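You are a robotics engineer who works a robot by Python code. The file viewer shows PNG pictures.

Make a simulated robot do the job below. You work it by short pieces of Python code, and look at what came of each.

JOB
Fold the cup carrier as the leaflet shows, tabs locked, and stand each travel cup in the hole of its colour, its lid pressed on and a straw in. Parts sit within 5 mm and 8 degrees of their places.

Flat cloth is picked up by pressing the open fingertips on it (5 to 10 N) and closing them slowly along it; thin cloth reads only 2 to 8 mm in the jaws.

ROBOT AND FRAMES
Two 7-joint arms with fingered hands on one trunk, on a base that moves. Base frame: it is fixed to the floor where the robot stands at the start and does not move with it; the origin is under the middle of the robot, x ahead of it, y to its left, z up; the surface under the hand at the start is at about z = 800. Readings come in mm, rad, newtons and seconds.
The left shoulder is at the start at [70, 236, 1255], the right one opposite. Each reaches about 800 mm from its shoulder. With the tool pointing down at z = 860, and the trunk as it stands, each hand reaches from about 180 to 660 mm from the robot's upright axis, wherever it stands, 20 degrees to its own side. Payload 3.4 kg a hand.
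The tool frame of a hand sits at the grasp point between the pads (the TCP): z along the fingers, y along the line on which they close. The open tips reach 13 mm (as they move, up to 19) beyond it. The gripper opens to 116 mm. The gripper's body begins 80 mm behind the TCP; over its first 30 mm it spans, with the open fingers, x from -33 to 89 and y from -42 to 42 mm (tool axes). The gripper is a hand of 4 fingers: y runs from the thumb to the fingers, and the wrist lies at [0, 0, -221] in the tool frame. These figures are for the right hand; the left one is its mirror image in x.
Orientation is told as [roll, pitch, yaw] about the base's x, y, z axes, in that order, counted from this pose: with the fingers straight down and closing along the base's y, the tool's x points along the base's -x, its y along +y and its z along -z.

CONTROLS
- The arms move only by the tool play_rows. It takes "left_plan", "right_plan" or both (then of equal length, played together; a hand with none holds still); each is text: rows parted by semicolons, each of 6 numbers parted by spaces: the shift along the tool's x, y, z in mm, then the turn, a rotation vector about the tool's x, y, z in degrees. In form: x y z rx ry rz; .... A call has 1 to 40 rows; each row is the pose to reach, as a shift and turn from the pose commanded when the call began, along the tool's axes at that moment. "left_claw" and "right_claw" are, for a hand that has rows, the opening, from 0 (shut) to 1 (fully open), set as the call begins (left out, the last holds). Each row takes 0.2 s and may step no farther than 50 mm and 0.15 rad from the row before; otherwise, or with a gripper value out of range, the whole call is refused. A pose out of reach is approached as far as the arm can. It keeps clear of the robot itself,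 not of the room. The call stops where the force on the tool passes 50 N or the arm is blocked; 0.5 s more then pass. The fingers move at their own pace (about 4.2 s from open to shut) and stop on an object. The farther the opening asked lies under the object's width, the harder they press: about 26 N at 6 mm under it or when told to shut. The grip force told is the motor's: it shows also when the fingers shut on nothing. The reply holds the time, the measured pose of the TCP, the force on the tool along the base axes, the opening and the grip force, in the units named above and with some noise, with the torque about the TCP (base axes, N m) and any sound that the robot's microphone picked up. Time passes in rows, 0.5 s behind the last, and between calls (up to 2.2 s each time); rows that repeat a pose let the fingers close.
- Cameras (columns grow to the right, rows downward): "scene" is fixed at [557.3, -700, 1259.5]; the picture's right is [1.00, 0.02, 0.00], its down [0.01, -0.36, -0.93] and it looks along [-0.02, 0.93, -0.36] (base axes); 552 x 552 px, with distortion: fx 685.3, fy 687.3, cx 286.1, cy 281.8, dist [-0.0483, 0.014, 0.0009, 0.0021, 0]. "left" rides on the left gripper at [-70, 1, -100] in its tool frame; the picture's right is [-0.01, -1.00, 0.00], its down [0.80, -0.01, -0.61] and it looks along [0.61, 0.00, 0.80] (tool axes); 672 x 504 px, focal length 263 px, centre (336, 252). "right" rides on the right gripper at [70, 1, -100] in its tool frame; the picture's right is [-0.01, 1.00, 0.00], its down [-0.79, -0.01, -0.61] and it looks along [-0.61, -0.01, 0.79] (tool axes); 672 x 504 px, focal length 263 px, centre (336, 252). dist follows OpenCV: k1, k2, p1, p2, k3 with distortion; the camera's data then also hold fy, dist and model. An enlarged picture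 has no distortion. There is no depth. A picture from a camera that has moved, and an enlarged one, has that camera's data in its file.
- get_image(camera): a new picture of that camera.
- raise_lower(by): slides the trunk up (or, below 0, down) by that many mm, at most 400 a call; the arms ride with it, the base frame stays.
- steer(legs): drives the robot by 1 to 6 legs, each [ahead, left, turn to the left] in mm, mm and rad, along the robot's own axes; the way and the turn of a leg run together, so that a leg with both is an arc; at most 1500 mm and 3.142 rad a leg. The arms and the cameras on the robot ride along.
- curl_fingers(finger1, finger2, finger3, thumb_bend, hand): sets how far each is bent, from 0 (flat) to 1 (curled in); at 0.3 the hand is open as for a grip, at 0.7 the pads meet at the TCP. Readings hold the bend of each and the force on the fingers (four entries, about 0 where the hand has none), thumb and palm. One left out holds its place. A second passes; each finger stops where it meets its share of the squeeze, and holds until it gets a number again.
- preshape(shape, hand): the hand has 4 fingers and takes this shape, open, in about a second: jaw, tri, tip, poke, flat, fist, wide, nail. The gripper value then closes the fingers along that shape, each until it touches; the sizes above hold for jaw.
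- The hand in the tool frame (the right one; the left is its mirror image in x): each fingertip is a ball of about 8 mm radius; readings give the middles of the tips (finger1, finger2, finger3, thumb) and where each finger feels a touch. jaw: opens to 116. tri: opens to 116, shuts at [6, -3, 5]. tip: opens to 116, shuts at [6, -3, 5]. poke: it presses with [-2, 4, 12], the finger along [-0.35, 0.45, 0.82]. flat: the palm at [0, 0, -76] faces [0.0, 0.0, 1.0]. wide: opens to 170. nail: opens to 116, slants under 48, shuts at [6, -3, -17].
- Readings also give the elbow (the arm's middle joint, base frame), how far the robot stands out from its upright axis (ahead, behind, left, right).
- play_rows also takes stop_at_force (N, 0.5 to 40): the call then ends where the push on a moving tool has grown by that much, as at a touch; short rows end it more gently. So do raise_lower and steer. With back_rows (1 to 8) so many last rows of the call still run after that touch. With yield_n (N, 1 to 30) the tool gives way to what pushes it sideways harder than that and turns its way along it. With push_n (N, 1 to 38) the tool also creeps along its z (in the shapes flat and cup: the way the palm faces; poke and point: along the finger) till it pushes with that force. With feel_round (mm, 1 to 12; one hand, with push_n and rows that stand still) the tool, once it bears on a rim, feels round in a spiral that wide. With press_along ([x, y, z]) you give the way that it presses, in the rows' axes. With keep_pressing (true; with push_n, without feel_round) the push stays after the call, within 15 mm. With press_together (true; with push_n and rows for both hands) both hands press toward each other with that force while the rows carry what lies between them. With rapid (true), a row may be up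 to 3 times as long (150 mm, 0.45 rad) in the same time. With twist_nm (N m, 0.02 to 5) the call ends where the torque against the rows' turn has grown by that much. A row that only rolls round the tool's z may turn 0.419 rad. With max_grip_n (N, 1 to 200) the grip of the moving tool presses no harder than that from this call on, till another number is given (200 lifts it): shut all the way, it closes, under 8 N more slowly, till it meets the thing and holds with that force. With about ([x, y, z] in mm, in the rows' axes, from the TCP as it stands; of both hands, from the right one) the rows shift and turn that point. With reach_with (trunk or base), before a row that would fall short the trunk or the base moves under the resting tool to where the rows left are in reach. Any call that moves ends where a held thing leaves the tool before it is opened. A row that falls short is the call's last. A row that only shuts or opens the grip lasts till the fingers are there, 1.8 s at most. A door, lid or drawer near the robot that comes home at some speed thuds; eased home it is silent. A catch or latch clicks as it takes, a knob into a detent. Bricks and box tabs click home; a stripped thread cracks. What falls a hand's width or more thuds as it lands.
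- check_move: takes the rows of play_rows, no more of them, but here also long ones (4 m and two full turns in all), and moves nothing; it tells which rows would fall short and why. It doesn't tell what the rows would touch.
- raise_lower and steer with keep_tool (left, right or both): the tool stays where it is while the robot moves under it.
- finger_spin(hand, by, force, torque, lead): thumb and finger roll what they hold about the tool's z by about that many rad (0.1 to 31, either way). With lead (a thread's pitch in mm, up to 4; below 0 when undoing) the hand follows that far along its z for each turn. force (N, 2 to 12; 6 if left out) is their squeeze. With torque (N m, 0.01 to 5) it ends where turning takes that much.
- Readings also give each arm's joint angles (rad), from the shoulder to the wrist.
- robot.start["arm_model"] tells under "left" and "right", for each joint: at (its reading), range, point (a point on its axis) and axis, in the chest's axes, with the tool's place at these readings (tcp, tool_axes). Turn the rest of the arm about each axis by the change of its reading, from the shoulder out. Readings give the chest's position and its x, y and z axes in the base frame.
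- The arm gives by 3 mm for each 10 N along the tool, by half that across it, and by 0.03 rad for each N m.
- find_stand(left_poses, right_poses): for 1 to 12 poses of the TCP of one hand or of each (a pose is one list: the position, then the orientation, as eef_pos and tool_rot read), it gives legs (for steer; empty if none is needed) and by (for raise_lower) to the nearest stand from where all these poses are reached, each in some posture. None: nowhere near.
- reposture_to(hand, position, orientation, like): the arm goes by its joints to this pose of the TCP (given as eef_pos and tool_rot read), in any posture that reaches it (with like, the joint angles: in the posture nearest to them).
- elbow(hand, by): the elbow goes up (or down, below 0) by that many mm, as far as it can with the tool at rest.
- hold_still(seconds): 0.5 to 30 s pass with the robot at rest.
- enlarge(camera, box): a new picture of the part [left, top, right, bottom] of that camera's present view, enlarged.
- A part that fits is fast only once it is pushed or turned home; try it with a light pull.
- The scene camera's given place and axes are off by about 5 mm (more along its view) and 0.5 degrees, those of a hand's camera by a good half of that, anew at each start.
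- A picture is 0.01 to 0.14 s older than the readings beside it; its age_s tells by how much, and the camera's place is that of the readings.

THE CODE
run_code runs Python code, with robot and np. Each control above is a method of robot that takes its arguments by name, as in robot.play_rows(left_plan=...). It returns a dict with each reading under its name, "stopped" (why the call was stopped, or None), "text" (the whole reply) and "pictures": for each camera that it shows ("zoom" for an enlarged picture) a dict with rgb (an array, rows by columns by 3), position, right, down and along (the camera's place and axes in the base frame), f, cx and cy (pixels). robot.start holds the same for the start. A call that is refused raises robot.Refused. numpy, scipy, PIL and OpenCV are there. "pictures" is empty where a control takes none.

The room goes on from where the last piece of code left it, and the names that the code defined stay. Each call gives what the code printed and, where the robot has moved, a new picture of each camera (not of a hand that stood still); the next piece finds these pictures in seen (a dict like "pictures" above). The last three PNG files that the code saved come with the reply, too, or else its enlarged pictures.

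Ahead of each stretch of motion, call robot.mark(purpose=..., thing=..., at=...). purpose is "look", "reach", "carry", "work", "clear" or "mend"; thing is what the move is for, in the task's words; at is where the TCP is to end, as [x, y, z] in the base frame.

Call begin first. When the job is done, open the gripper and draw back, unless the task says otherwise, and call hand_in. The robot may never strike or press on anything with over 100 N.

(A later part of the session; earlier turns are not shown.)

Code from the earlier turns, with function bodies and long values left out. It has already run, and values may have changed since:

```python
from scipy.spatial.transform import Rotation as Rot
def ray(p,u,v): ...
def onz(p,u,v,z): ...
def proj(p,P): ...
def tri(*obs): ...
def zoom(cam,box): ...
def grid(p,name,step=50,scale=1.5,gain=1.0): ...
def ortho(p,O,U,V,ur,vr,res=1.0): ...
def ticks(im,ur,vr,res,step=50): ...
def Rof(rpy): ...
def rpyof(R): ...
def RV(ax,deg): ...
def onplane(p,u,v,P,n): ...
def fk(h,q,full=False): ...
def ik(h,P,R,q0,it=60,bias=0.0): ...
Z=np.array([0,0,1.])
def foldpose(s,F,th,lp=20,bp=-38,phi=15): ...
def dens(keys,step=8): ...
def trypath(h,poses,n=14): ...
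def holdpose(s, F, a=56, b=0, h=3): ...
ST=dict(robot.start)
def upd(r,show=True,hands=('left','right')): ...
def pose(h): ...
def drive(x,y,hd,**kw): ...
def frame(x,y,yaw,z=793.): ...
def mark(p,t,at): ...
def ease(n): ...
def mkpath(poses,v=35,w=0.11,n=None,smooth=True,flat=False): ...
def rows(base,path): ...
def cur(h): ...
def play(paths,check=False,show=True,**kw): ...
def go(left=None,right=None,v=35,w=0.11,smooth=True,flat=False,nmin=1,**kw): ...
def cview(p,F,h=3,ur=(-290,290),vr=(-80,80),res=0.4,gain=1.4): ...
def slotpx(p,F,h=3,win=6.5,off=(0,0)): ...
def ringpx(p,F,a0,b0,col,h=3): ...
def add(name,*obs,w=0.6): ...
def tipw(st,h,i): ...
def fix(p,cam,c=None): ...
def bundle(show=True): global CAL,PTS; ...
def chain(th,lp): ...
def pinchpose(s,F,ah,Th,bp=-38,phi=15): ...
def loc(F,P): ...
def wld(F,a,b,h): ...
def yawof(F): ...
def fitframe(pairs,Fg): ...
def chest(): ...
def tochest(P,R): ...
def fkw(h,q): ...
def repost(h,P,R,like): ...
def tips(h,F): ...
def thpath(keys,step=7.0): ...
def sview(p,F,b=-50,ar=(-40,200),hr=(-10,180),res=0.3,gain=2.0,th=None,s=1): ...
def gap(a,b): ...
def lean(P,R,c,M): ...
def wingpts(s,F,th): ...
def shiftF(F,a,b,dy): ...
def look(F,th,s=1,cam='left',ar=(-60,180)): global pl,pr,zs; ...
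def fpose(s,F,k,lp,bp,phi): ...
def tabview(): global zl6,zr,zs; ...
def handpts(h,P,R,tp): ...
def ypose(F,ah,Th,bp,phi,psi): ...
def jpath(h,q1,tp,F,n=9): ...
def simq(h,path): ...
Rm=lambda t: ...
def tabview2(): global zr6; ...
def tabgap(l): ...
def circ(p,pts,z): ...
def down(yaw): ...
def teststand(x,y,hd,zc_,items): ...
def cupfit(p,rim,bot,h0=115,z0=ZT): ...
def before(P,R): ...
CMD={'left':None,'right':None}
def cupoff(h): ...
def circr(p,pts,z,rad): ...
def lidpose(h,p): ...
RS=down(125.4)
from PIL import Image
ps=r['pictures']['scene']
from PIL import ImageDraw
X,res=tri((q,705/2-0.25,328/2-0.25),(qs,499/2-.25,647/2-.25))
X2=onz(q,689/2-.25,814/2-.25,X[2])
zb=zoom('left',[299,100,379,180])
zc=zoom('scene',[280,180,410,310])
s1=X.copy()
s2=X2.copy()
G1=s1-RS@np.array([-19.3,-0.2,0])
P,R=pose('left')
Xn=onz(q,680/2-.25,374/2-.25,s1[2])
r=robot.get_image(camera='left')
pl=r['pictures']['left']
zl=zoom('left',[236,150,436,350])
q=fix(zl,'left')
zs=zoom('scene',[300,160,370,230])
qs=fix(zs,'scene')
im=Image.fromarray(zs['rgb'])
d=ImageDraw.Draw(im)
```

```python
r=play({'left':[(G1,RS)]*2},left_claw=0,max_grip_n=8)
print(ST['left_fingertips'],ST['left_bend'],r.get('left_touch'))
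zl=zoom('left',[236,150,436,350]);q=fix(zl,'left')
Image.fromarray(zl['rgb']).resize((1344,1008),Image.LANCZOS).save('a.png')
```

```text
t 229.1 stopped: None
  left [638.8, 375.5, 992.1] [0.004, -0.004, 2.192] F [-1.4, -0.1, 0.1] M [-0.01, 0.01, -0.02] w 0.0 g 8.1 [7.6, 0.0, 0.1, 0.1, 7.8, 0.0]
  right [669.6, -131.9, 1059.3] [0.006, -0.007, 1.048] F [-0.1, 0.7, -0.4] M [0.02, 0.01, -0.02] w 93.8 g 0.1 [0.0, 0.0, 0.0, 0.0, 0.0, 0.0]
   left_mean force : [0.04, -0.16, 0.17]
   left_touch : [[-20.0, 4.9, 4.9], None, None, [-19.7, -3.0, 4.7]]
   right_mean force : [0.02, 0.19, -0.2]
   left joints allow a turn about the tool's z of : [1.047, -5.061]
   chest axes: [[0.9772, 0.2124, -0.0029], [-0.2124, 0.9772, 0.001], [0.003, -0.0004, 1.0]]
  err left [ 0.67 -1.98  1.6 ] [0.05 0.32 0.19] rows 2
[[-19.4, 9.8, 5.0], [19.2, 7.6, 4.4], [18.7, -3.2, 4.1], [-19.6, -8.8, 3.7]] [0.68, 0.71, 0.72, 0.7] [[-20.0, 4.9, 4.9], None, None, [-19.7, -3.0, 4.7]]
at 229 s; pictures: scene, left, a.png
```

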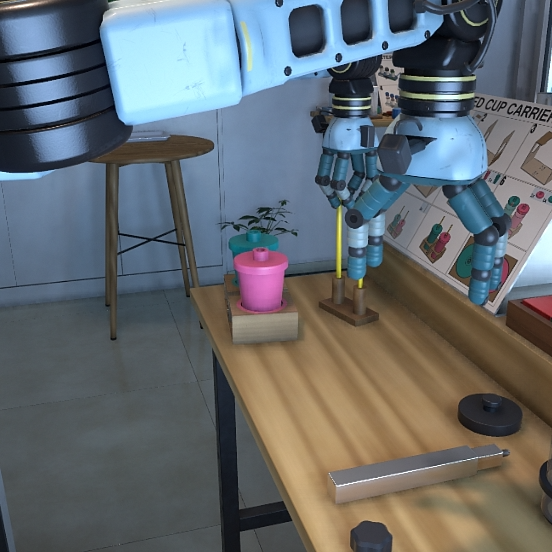

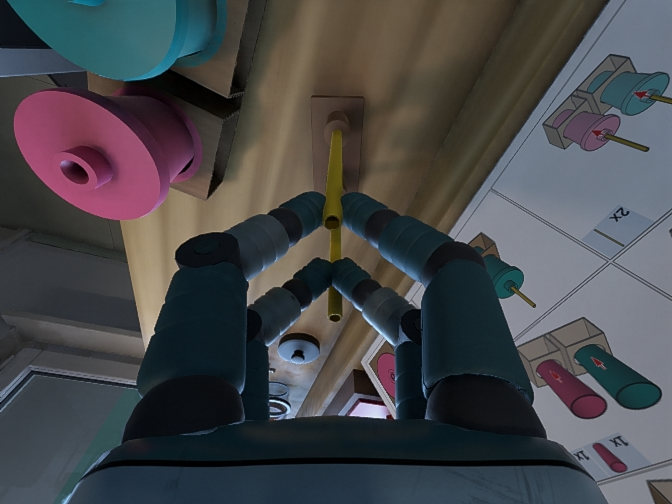

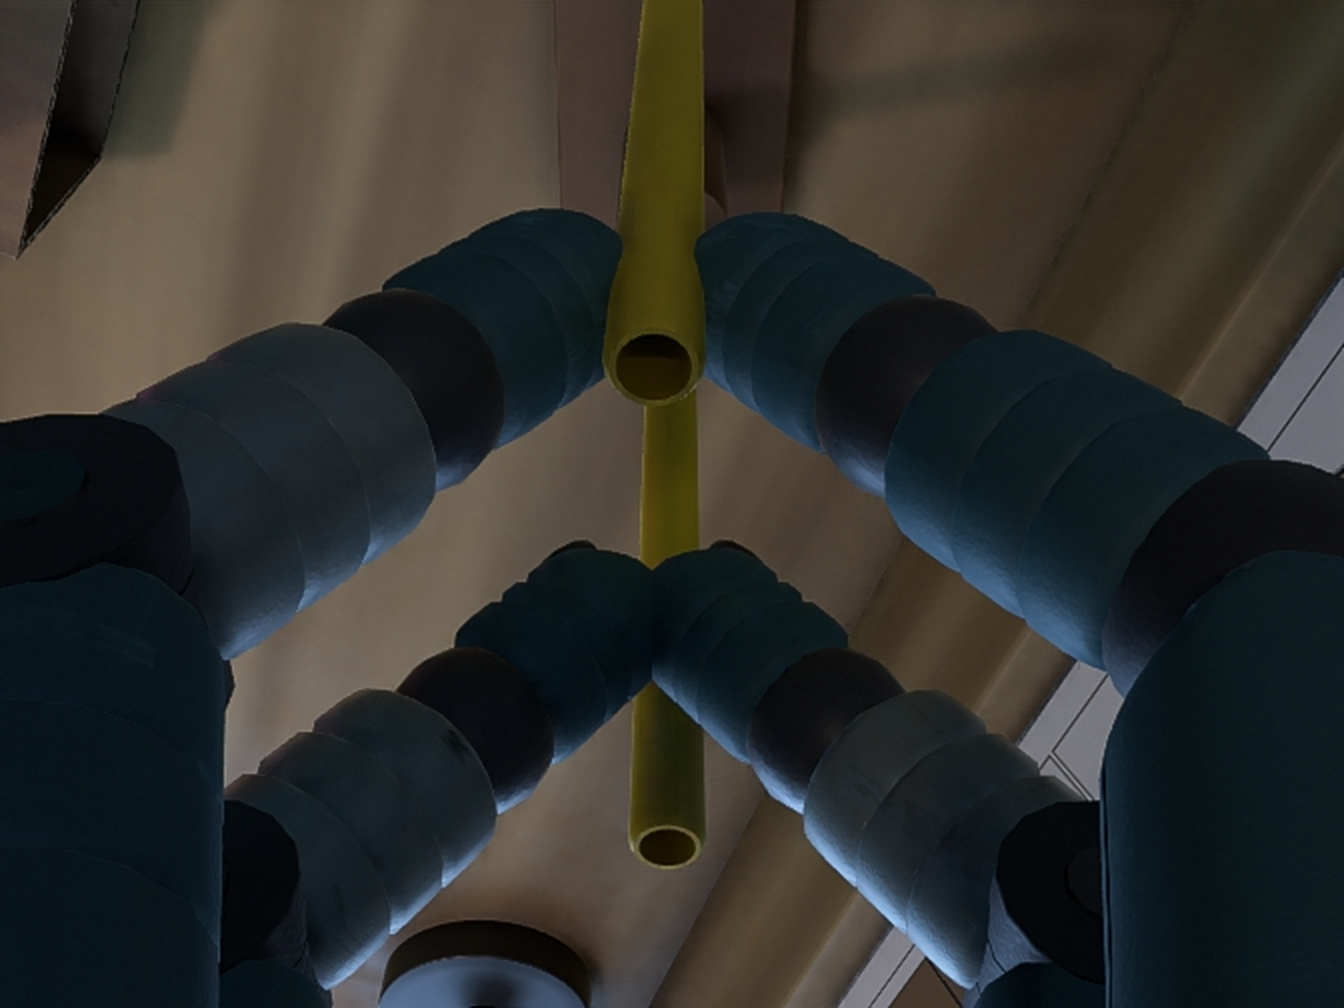

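```python
TEAL=np.array([485.7,393.2,935.]);PINK=np.array([502.4,297.0,935.])
off=np.array([-19.8,0.9,0])
mark('carry','straw',np.r_[(TEAL-RS@off)[:2],986])
r=go(left=[(G1+[0,0,70],RS)],v=9,w=0.1)
print(ST['left_fingertips'],r.get('left_touch'))
zs=zoom('scene',[270,140,430,300]);qs=fix(zs,'scene')
Image.fromarray(zs['rgb']).resize((1104,1104),Image.LANCZOS).save('b.png')
zl=zoom('left',[236,90,436,240]);q=fix(zl,'left')
Image.fromarray(zl['rgb']).resize((1344,1008),Image.LANCZOS).save('a.png')
```

```text
t 231.3 stopped: None
  left [638.2, 376.8, 1062.8] [0.004, -0.004, 2.192] F [-0.7, 0.0, 0.6] M [-0.03, 0.02, 0.02] w 0.0 g 8.2 [7.5, 0.0, 0.0, 0.0, 7.6, 0.1]
  right [669.6, -131.9, 1059.3] [0.006, -0.007, 1.048] F [0.7, -0.3, 0.7] M [-0.02, 0.01, -0.02] w 93.8 g 0.1 [0.1, 0.0, 0.0, 0.0, 0.1, 0.0]
   left_touch : [[-20.2, 5.8, 5.1], None, None, [-20.7, -3.4, 4.7]]
   left joints allow a turn about the tool's z of : [1.047, -4.887]
   chest axes: [[0.9772, 0.2124, -0.0029], [-0.2124, 0.9772, 0.001], [0.0031, -0.0004, 1.0]]
  err left [ 0.07 -0.68  2.3 ] [0.05 0.32 0.19] rows 8
[[-19.4, 9.8, 5.0], [19.2, 7.6, 4.4], [18.7, -3.2, 4.1], [-19.6, -8.8, 3.7]] [[-20.2, 5.8, 5.1], None, None, [-20.7, -3.4, 4.7]]
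at 231 s; pictures: scene, left, b.png, a.png
```

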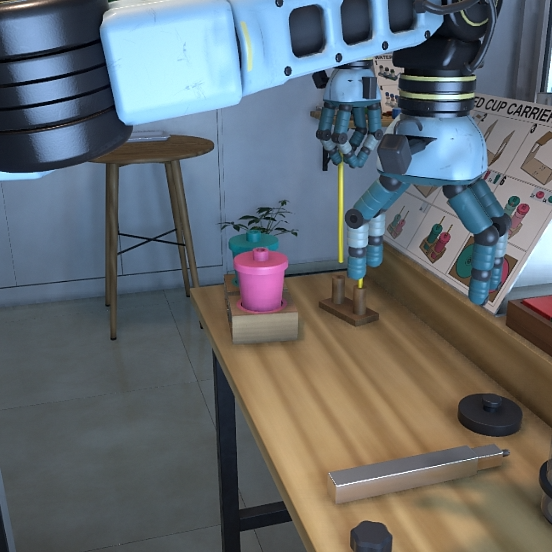

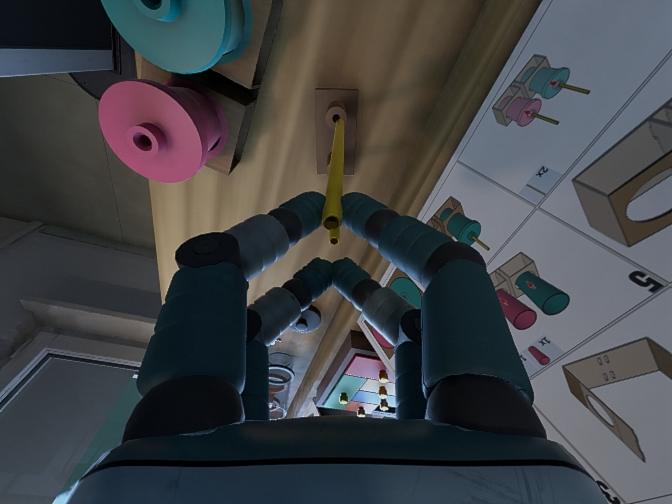

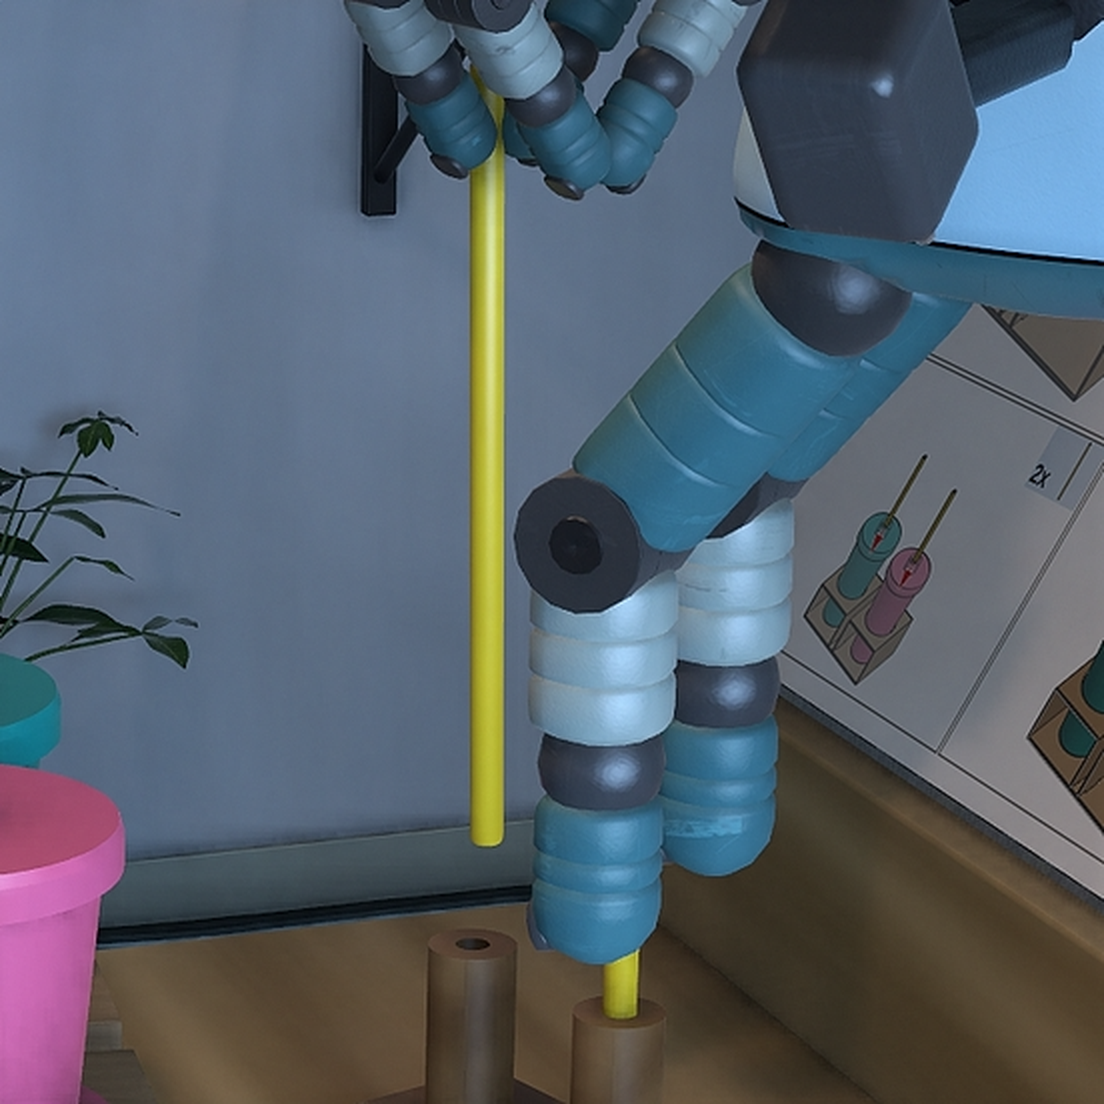

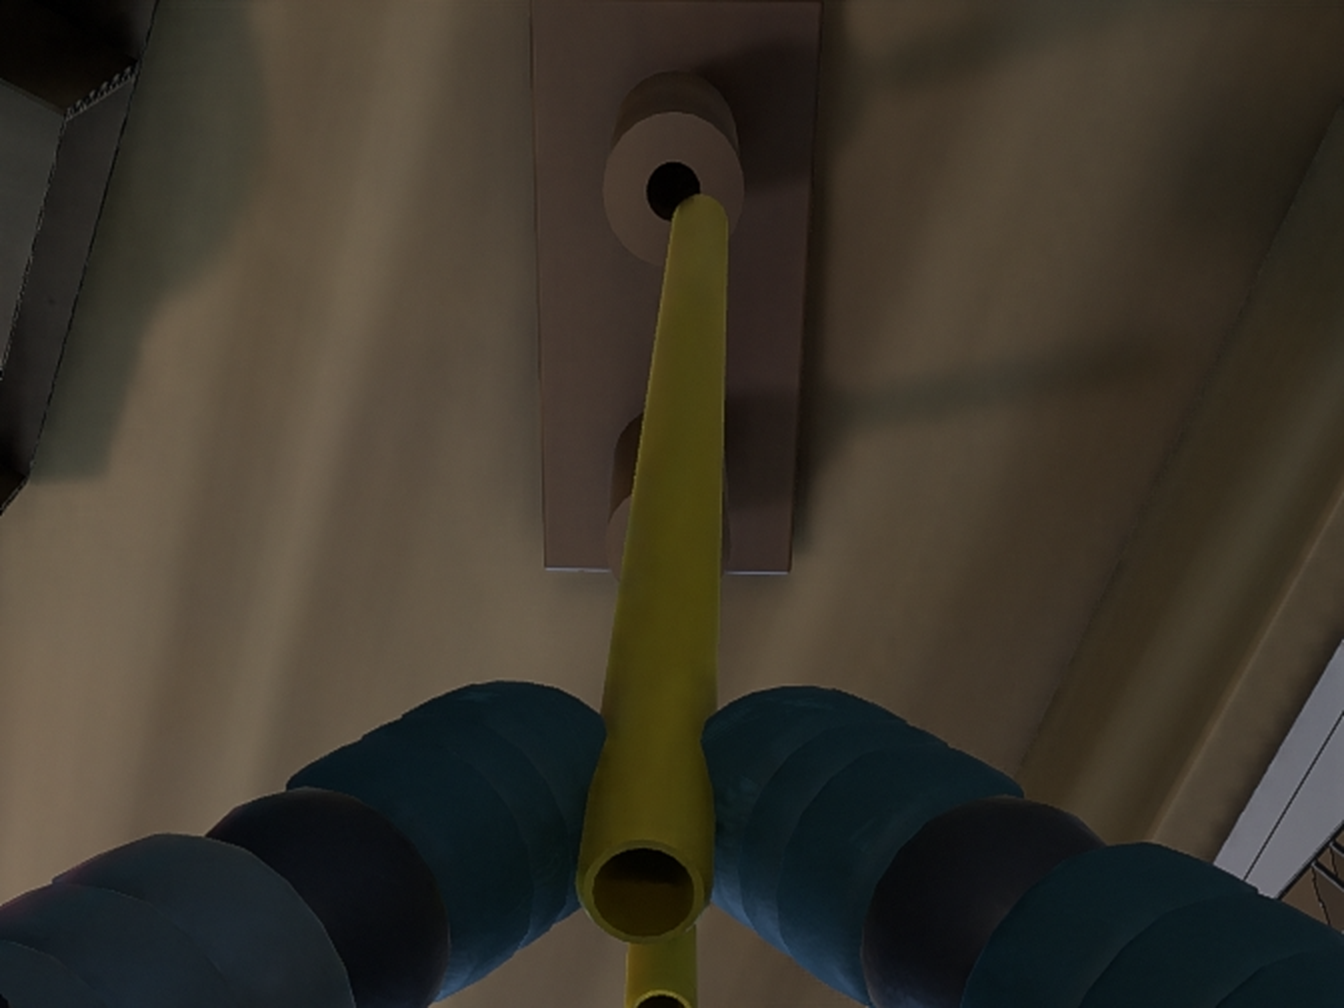

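```python
P,R=pose('left')
B,res=tri((q,701/2-.25,224/2-.25),(qs,487.5/2-.25,841/2-.25));print(B,res)
tb=R.T@(B-P);print('tip in tool',tb)
tg=np.array([-20.3,1.0,4.9]);ax=(tb-tg)/np.linalg.norm(tb-tg);print(ax,np.degrees(np.arccos(ax[2])))
H,res=tri((q,673/2-.25,191/2-.25),(qs,473/2-.25,944/2-.25));print('socket',H,res)
# spouts from here
z1=zoom('left',[100,0,220,170]);q1=fix(z1,'left');Image.fromarray(z1['rgb']).resize((1344,1008),Image.LANCZOS).save('a.png')
z2=zoom('scene',[230,215,290,275]);q2=fix(z2,'scene');Image.fromarray(z2['rgb']).resize((1104,1104),Image.LANCZOS).save('b.png')
print(proj(q1,[TEAL,PINK])*2,proj(q2,[TEAL,PINK])*2)
```

```text
[629.66 396.03 881.85] [0.9, 0.9]
tip in tool [-19.89  -4.97 181.01]
[ 0.   -0.03  1.  ] 1.9461214628335681
socket [626.51 393.46 856.  ] [0.9, 0.9]
[[632.22 -21.02]
 [583.71 854.17]] [[436.52 311.35]
 [564.27 648.  ]]
at 231 s; pictures: a.png, b.png
```

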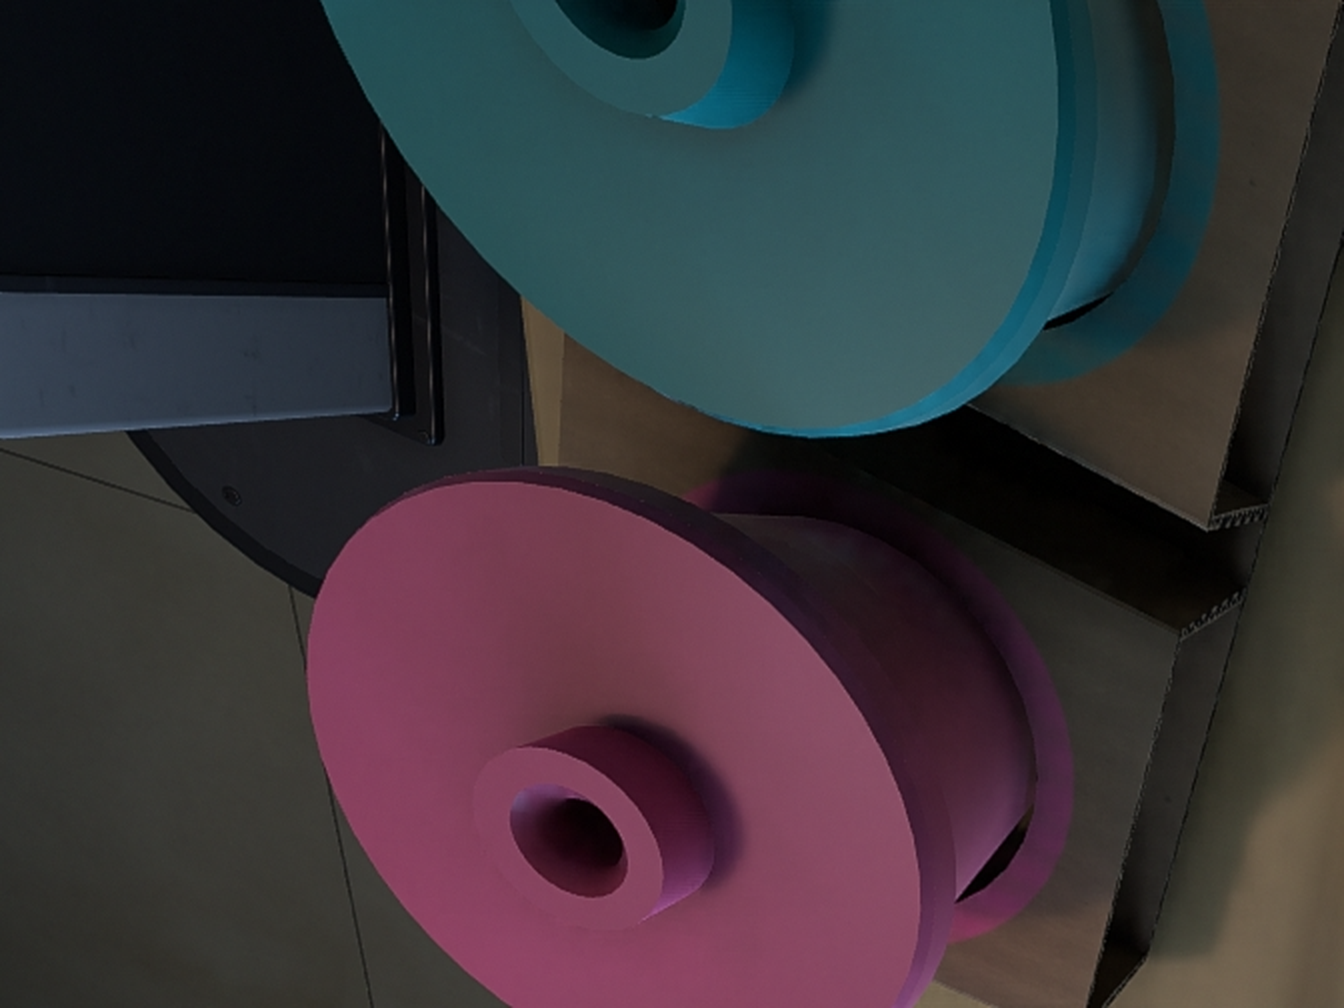

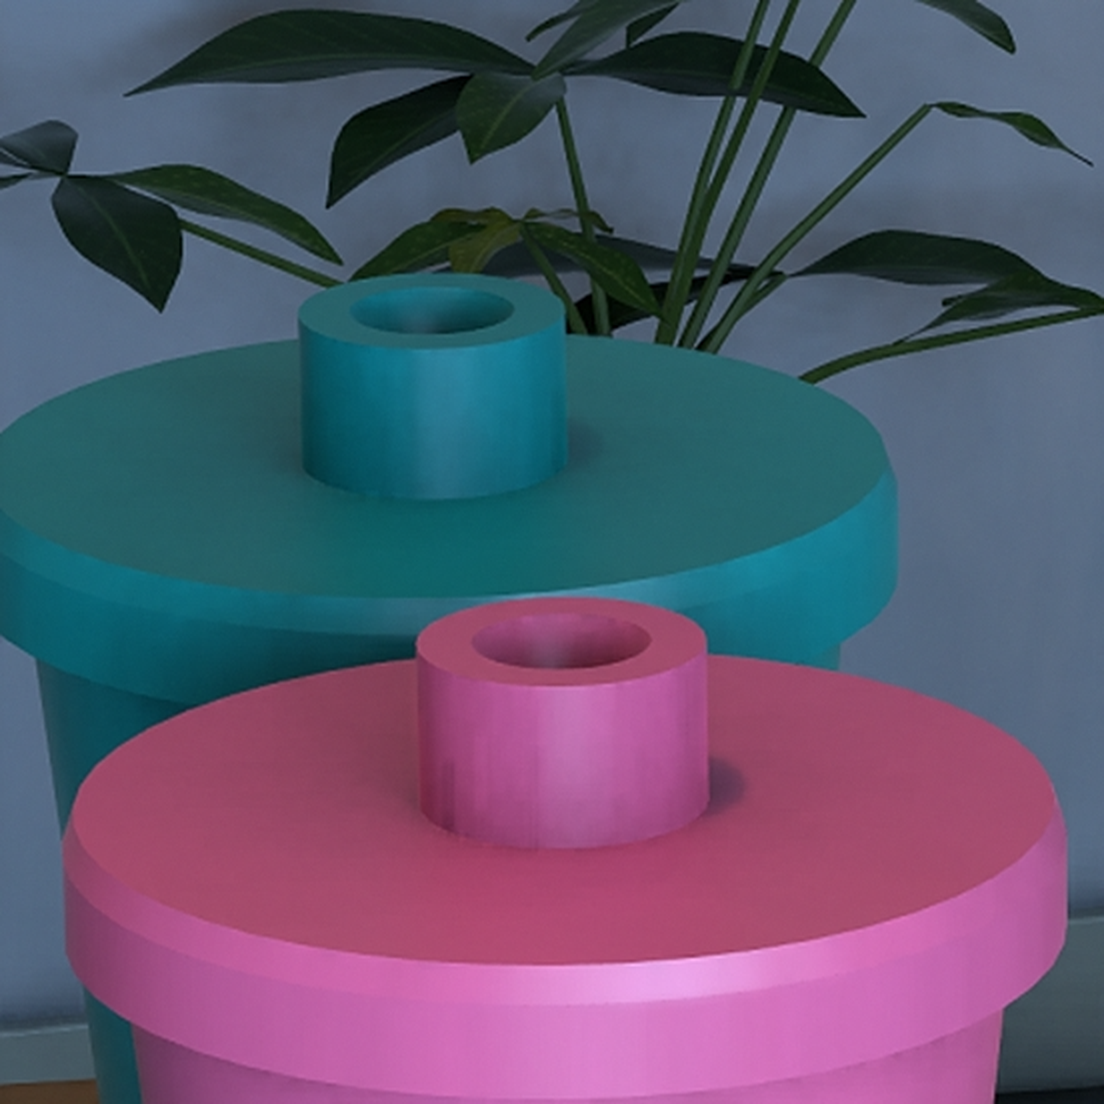

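```python
PINK,res=tri((q1,569/2-.25,840/2-.25),(q2,562/2-.25,641/2-.25));print(PINK,res)
def plumb(ax,Rb):
    a=Rb@ax;v=np.cross(a,-Z);return Rot.from_rotvec(v/np.linalg.norm(v)*np.arcsin(np.linalg.norm(v))).as_matrix()@Rb
R1=plumb(ax,RS)
TEAL=np.array([485.3,393.8,935.3])
def tcp(tip,R,tb_): return np.array(tip,float)-R@tb_
W=[(tcp([612,395,928],R1,tb),R1),(tcp([545,394,953],R1,tb),R1),(tcp(TEAL+[0,0,9],R1,tb),R1)]
r=go(left=W,v=22,check=True)
```

```text
[501.34 298.25 935.5 ] [0.8, 0.8]
every row is in reach
left fingertips at the last pose, as now bent (base frame): [[479.0, 387.0, 1121.0], [504.0, 357.0, 1122.0], [512.0, 364.0, 1122.0], [494.0, 397.0, 1122.0]]
at 231 s; pictures: scene
```

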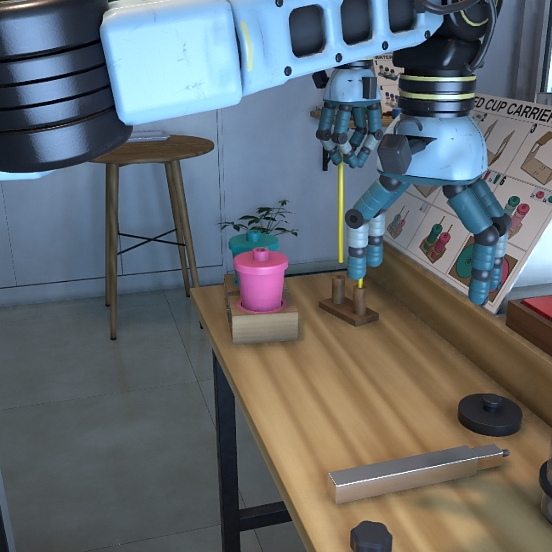

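```python
r=go(left=W,v=22)
print(r.get('left_touch'))
def looks(S):
    global qa,qb
    pl=fix(robot.get_image(camera='left')['pictures']['left'],'left');u,v=proj(pl,S)[0]
    za=zoom('left',[u-40,v-30,u+40,v+30]);qa=fix(za,'left')
    u,v=proj(fix(ps,'scene'),S)[0]
    zb=zoom('scene',[u-40,v-60,u+40,v+20]);qb=fix(zb,'scene')
    P,R=pose('left');T=P+R@tb
    for z,c,n in((za,qa,'a.png'),(zb,qb,'b.png')):
        im=Image.fromarray(z['rgb']);im=im.resize((im.width*2,im.height*2),Image.LANCZOS);d=ImageDraw.Draw(im)
        for s,col in((S,'red'),(T,'blue')):
            u,v=proj(c,s)[0]*2+.5;d.line([u-8,v,u+8,v],fill=col);d.line([u,v-8,u,v+8],fill=col);print(n,col,round(u),round(v))
        im.save(n)
looks(TEAL)
```

```text
t 233.6 stopped: None
  left [499.1, 376.6, 1125.4] [0.032, -0.004, 2.189] F [0.8, 0.7, -0.7] M [0.0, 0.0, -0.01] w 0.0 g 7.9 [7.9, 0.1, 0.0, 0.0, 7.9, 0.0]
  right [669.7, -131.6, 1059.3] [0.006, -0.007, 1.048] F [-0.8, 0.2, -0.2] M [-0.02, -0.02, -0.03] w 93.8 g 0.0 [0.0, 0.0, 0.0, 0.1, 0.1, 0.1]
   left_touch : [[-19.8, 5.9, 4.9], None, None, [-20.2, -2.9, 5.6]]
   left joints allow a turn about the tool's z of : [1.396, -4.538]
   chest axes: [[0.9772, 0.2124, -0.0026], [-0.2124, 0.9772, 0.0007], [0.0027, -0.0001, 1.0]]
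  err left [ 1.08 -1.32  0.07] [ 0.14 -0.03  0.02] rows 9
[[-19.8, 5.9, 4.9], None, None, [-20.2, -2.9, 5.6]]
a.png red 671 501
a.png blue 676 558
b.png red 560 822
b.png blue 568 751
at 234 s; pictures: scene, left, a.png, b.png
```

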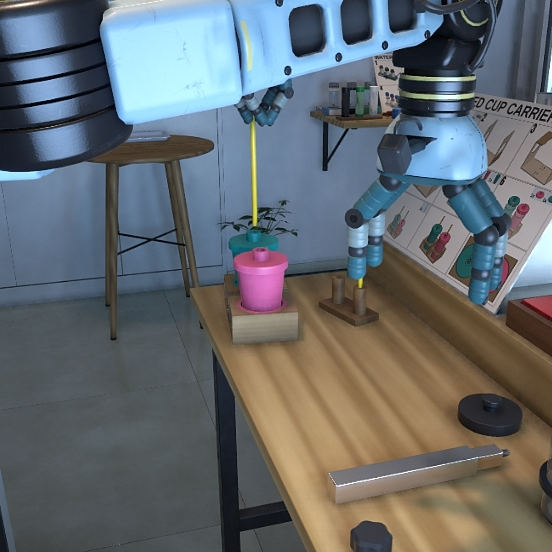

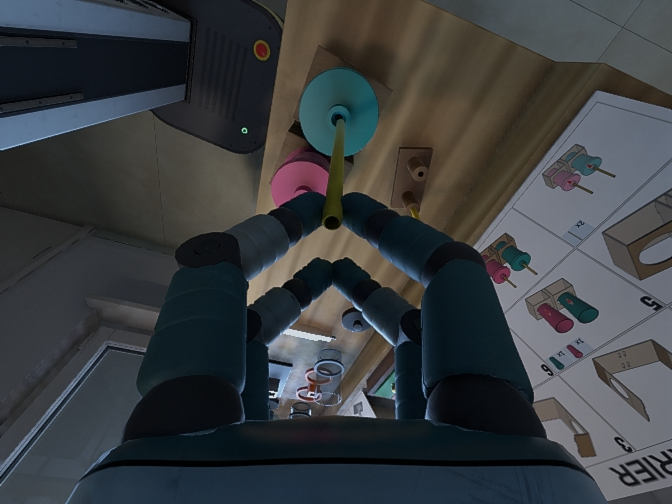

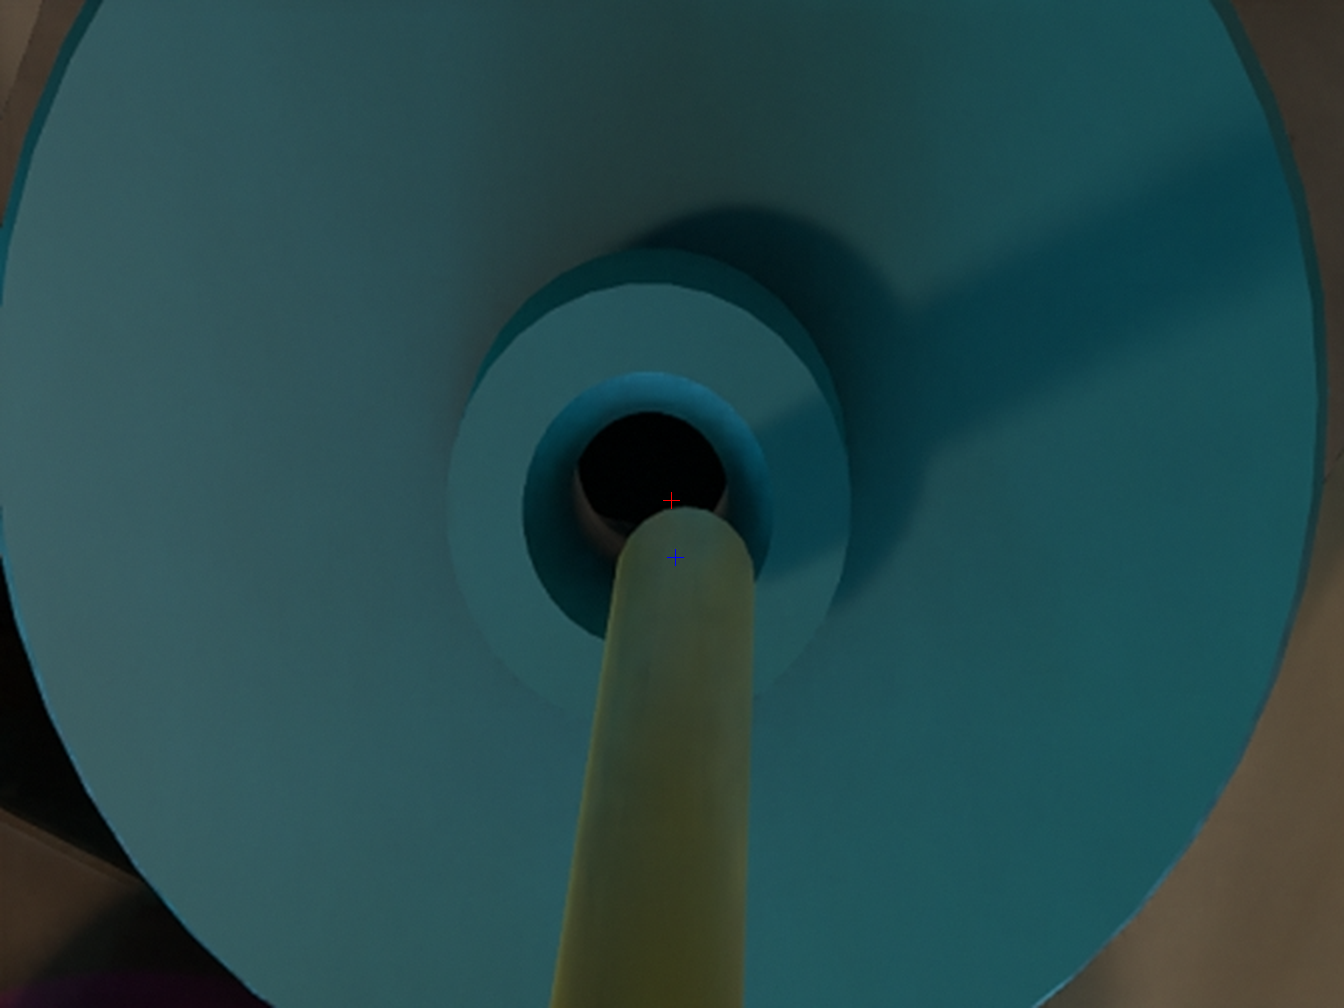

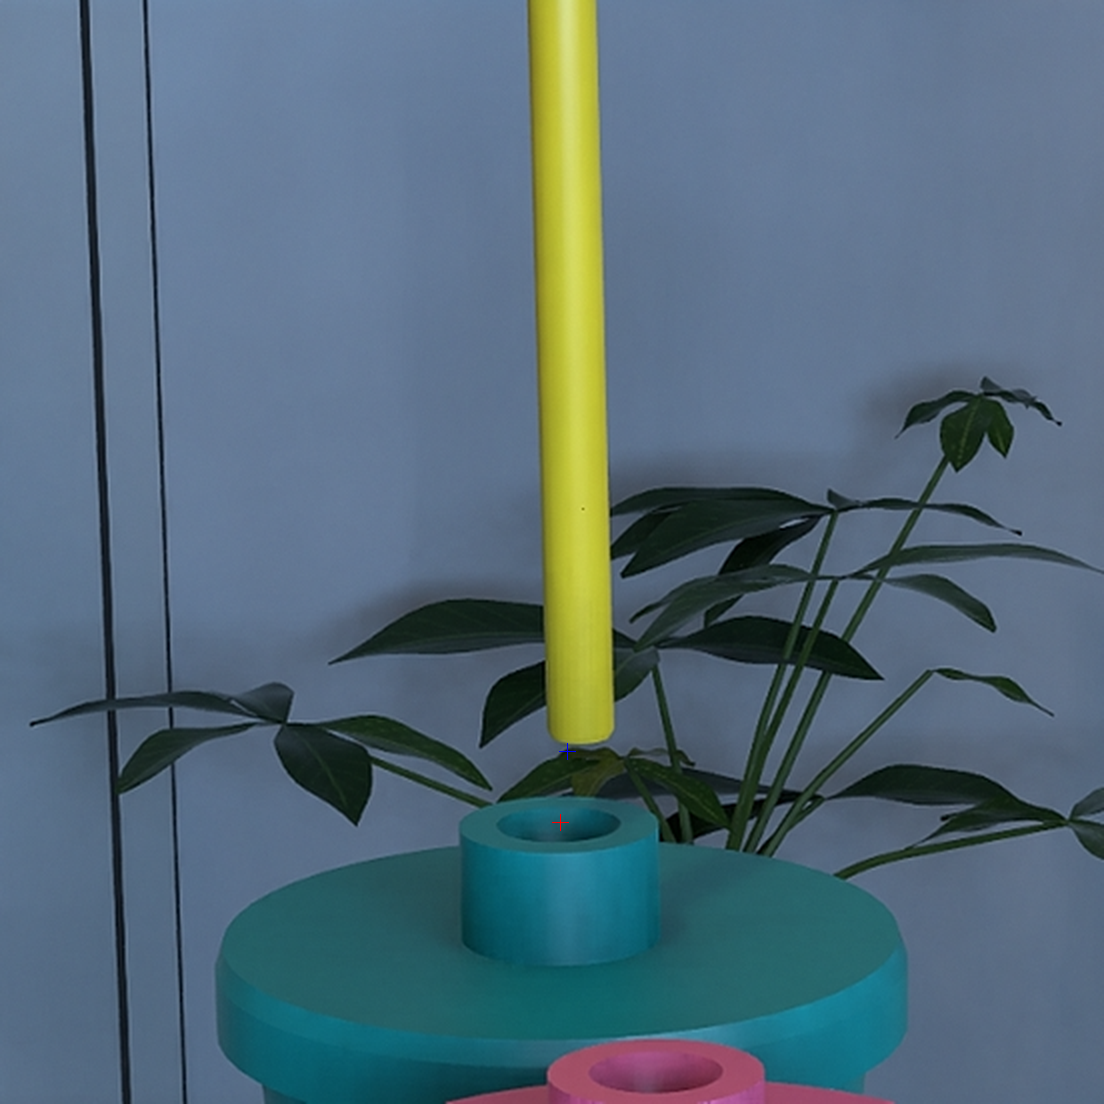

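```python
def t2(a,b): return tri((qa,a[0]/2-.25,a[1]/2-.25),(qb,b[0]/2-.25,b[1]/2-.25))
Sm,r1=t2((648,508),(558,824));Tm,r2=t2((686,578),(581,735));print(Sm,r1,Tm,r2,Sm-Tm)
P,R=pose('left');print(R.T@(Tm-P), P+R@np.array([-20,1.3,5]))
```

```text
[484.77 392.72 935.34] [0.3, 0.3] [487.75 392.77 946.4 ] [0.3, 0.3] [ -2.98  -0.04 -11.06]
[-19.03  -5.85 178.98] [ 486.31  392.07 1120.52]
at 234 s; pictures: none, as the robot has not moved
```

```python
Pc,Rc=cur('left')
dxy=np.array([-2.7,0.1,0])
path=[(Pc+dxy*0.7+[0,0,-2],Rc),(Pc+dxy+[0,0,-5],Rc),(Pc+dxy+[0,0,-9],Rc),(Pc+dxy+[0,0,-13],Rc),(Pc+dxy+[0,0,-18],Rc)]
dxy2=np.array([-1.5,0.6,0])
for k,dz in enumerate(np.linspace(-24,-135,16)):
    f=min(1,k/8);path.append((Pc+dxy*(1-f)+dxy2*f+[0,0,dz],Rc))
for dz in np.arange(-137,-146,-1.2): path.append((Pc+dxy2+[0,0,dz],Rc))
print(len(path))
r=play({'left':path},stop_at_force=3.5)
P,R=pose('left');print('tip z',P[2]-179,r.get('heard'))
zs=zoom('scene',[190,150,330,290]);Image.fromarray(zs['rgb']).resize((1104,1104),Image.LANCZOS).save('b.png')
```

```text
29
t 241.2 stopped: stopped in row 28 (left hand): the force on the tool changed by as much as was asked; the commanded pose now lies on the row's line, as far along as the tool got
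  left [496.6, 376.7, 986.7] [0.032, -0.007, 2.191] F [-0.1, 0.3, 0.9] M [0.03, 0.07, 0.02] w 0.0 g 8.2 [8.6, 0.0, 0.0, 0.0, 8.4, 0.1]
  right [669.5, -131.6, 1059.3] [0.006, -0.007, 1.048] F [0.1, -0.3, -0.7] M [0.01, 0.01, -0.01] w 93.8 g 0.0 [0.0, 0.0, 0.1, 0.0, 0.1, 0.0]
   left_touch : [[-20.3, 4.3, 4.5], None, None, [-20.6, -2.3, 5.1]]
   left joints allow a turn about the tool's z of : [1.396, -4.538]
   stopped in row 28 (left hand) : the force on the tool changed by as much as was asked; the commanded pose now lies on the row's line, as far along as the tool got
   stopped in row 28 (left hand): the force on the tool changed by as much as was asked; the commanded pose now lies on the row's line, as far along as the tool got
  err left [ 0.08 -1.82  6.77] [0.28 0.07 0.14] rows 29
tip z 807.7 None
at 241 s; pictures: scene, left, b.png
```

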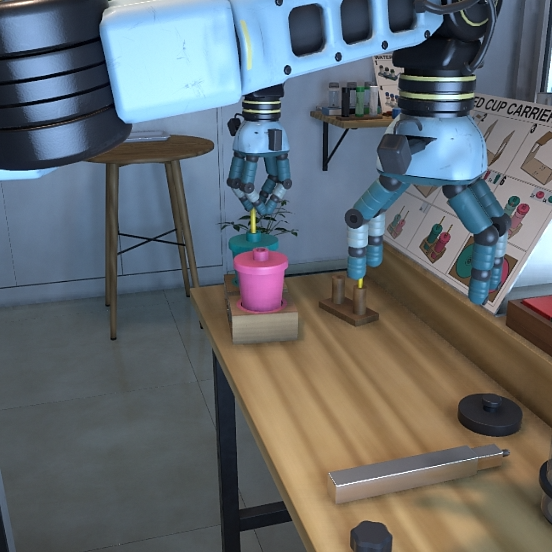

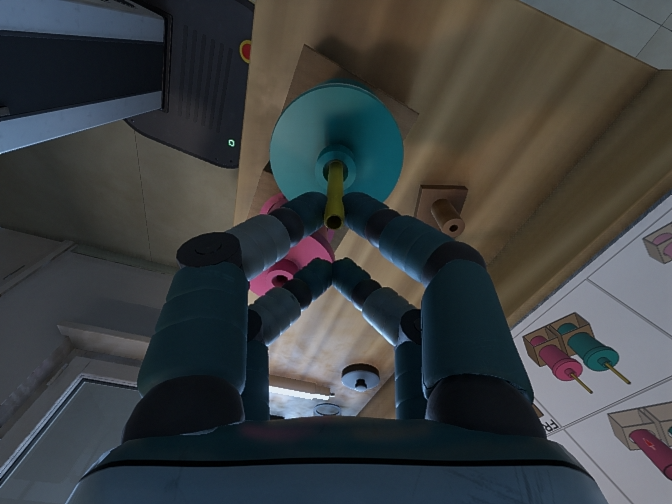

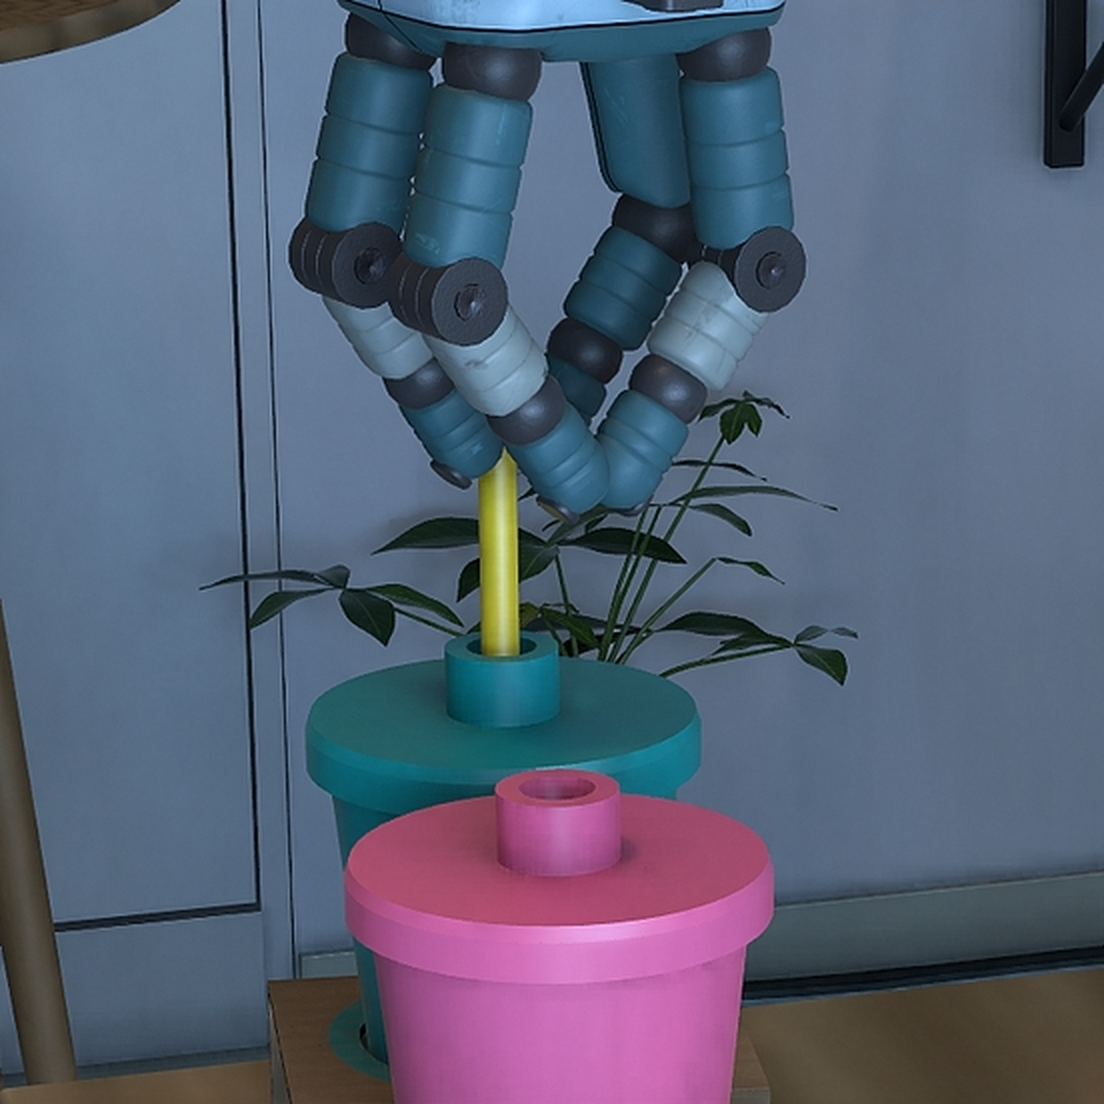

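```python
P,R=pose('left')
s2=np.array([659.4,346.2,1000.7])
G2=s2-RS@np.array([-19.5,0.4,0]);G2[2]=991
mark('clear','straw',P+[0,0,38])
CMD['left']=(P+[0,1.5,-0.3],R1)
P0=CMD['left'][0]
r=play({'left':[(P0,R1)]},left_claw=0.2)
print(ST['left_fingertips'])
W=[(P0+[0,0,32],R1),(P0+[50,-12,50],RS),(G2+[-25,7,45],RS),(G2+[0,0,26],RS)]
r=go(left=W,v=26,check=True)
```

```text
t 242.3 stopped: None
  left [496.8, 376.5, 986.4] [0.032, -0.007, 2.191] F [0.2, 0.2, -0.6] M [0.01, -0.01, 0.03] w 24.0 g 0.1 [0.1, 0.0, 0.0, 0.0, 0.0, 0.0]
  right [669.4, -131.6, 1059.5] [0.006, -0.007, 1.048] F [-0.9, -0.5, -0.1] M [-0.01, 0.0, 0.0] w 93.8 g 0.1 [0.1, 0.0, 0.0, 0.1, 0.1, 0.1]
   left_mean force : [-0.02, 0.06, 1.21]
   right_mean force : [0.02, -0.05, -0.16]
   left joints allow a turn about the tool's z of : [1.396, -4.538]
   chest axes: [[0.9772, 0.2124, -0.0024], [-0.2124, 0.9772, 0.0007], [0.0025, -0.0002, 1.0]]
  err left [ 0.2 -1.7 -0. ] [0.28 0.07 0.14] rows 1
[[-18.8, 19.8, 4.7], [19.3, 19.1, 5.1], [20.1, -17.8, 5.3], [-19.8, -20.0, 3.5]]
every row is in reach
left fingertips at the last pose, as now bent (base frame): [[644.0, 334.0, 1011.0], [667.0, 304.0, 1011.0], [698.0, 326.0, 1011.0], [677.0, 357.0, 1012.0]]
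at 242 s; pictures: scene, left
```

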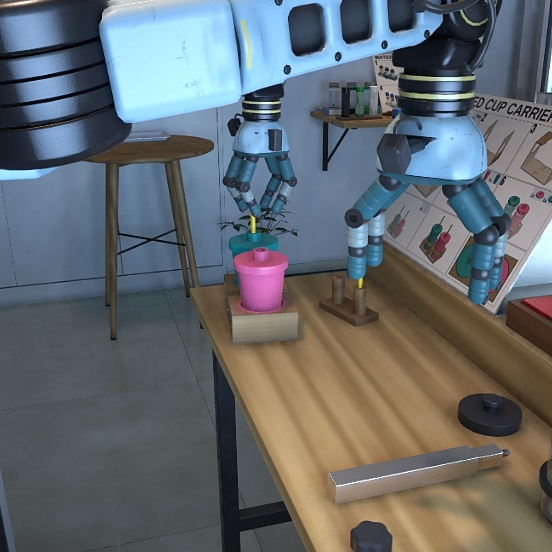

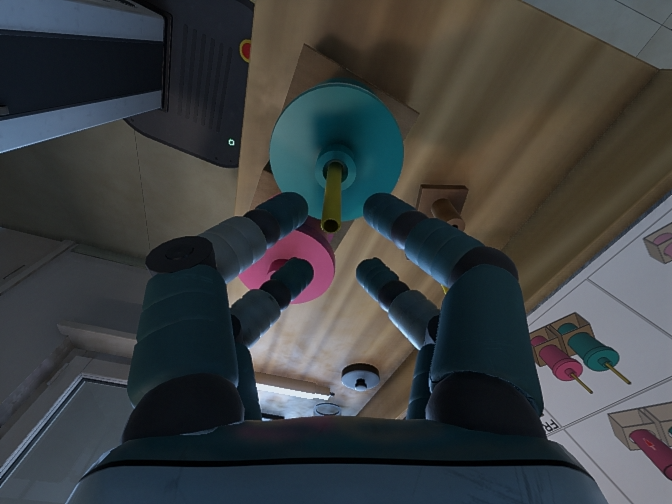

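```python
W=[(P0+[0,0,32],R1),(P0+[50,-12,50],RS),(G2+[-25,8,45],RS),(G2+[-0.5,1.5,24],RS),(G2+[-0.5,1.5,0],RS)]
mark('reach','second straw',G2)
r=go(left=W,v=24)
zl=zoom('left',[236,150,436,350]);q=fix(zl,'left')
im=Image.fromarray(zl['rgb']);d=ImageDraw.Draw(im)
P,R=pose('left')
for s in (s2,P+R@np.array([-19.0,0.3,P[2]-1000.7])):
    u,v=proj(q,s)[0]; d.line([u-5,v,u+5,v],fill='red');d.line([u,v-5,u,v+5],fill='red');print(u*2,v*2)
im.resize((im.width*2,im.height*2),Image.LANCZOS).save('a.png')
```

```text
t 245.1 stopped: None
  left [670.8, 330.4, 989.8] [0.003, -0.007, 2.191] F [-0.2, 0.4, 0.4] M [0.03, -0.03, -0.01] w 24.0 g 0.1 [0.1, 0.1, 0.1, 0.0, 0.0, 0.1]
  right [669.6, -132.1, 1059.2] [0.006, -0.007, 1.048] F [-0.3, 0.4, 0.3] M [-0.01, 0.0, 0.05] w 93.8 g 0.0 [0.0, 0.0, 0.0, 0.0, 0.0, 0.0]
   left joints allow a turn about the tool's z of : [1.047, -4.887]
   chest axes: [[0.9772, 0.2124, -0.003], [-0.2124, 0.9772, 0.0013], [0.0033, -0.0006, 1.0]]
  err left [ 0.28 -1.64 -1.2 ] [0.23 0.37 0.14] rows 11
675.1053686468564 374.6136657946064
672.7875576776131 381.76417304839185
at 245 s; pictures: scene, left, a.png
```

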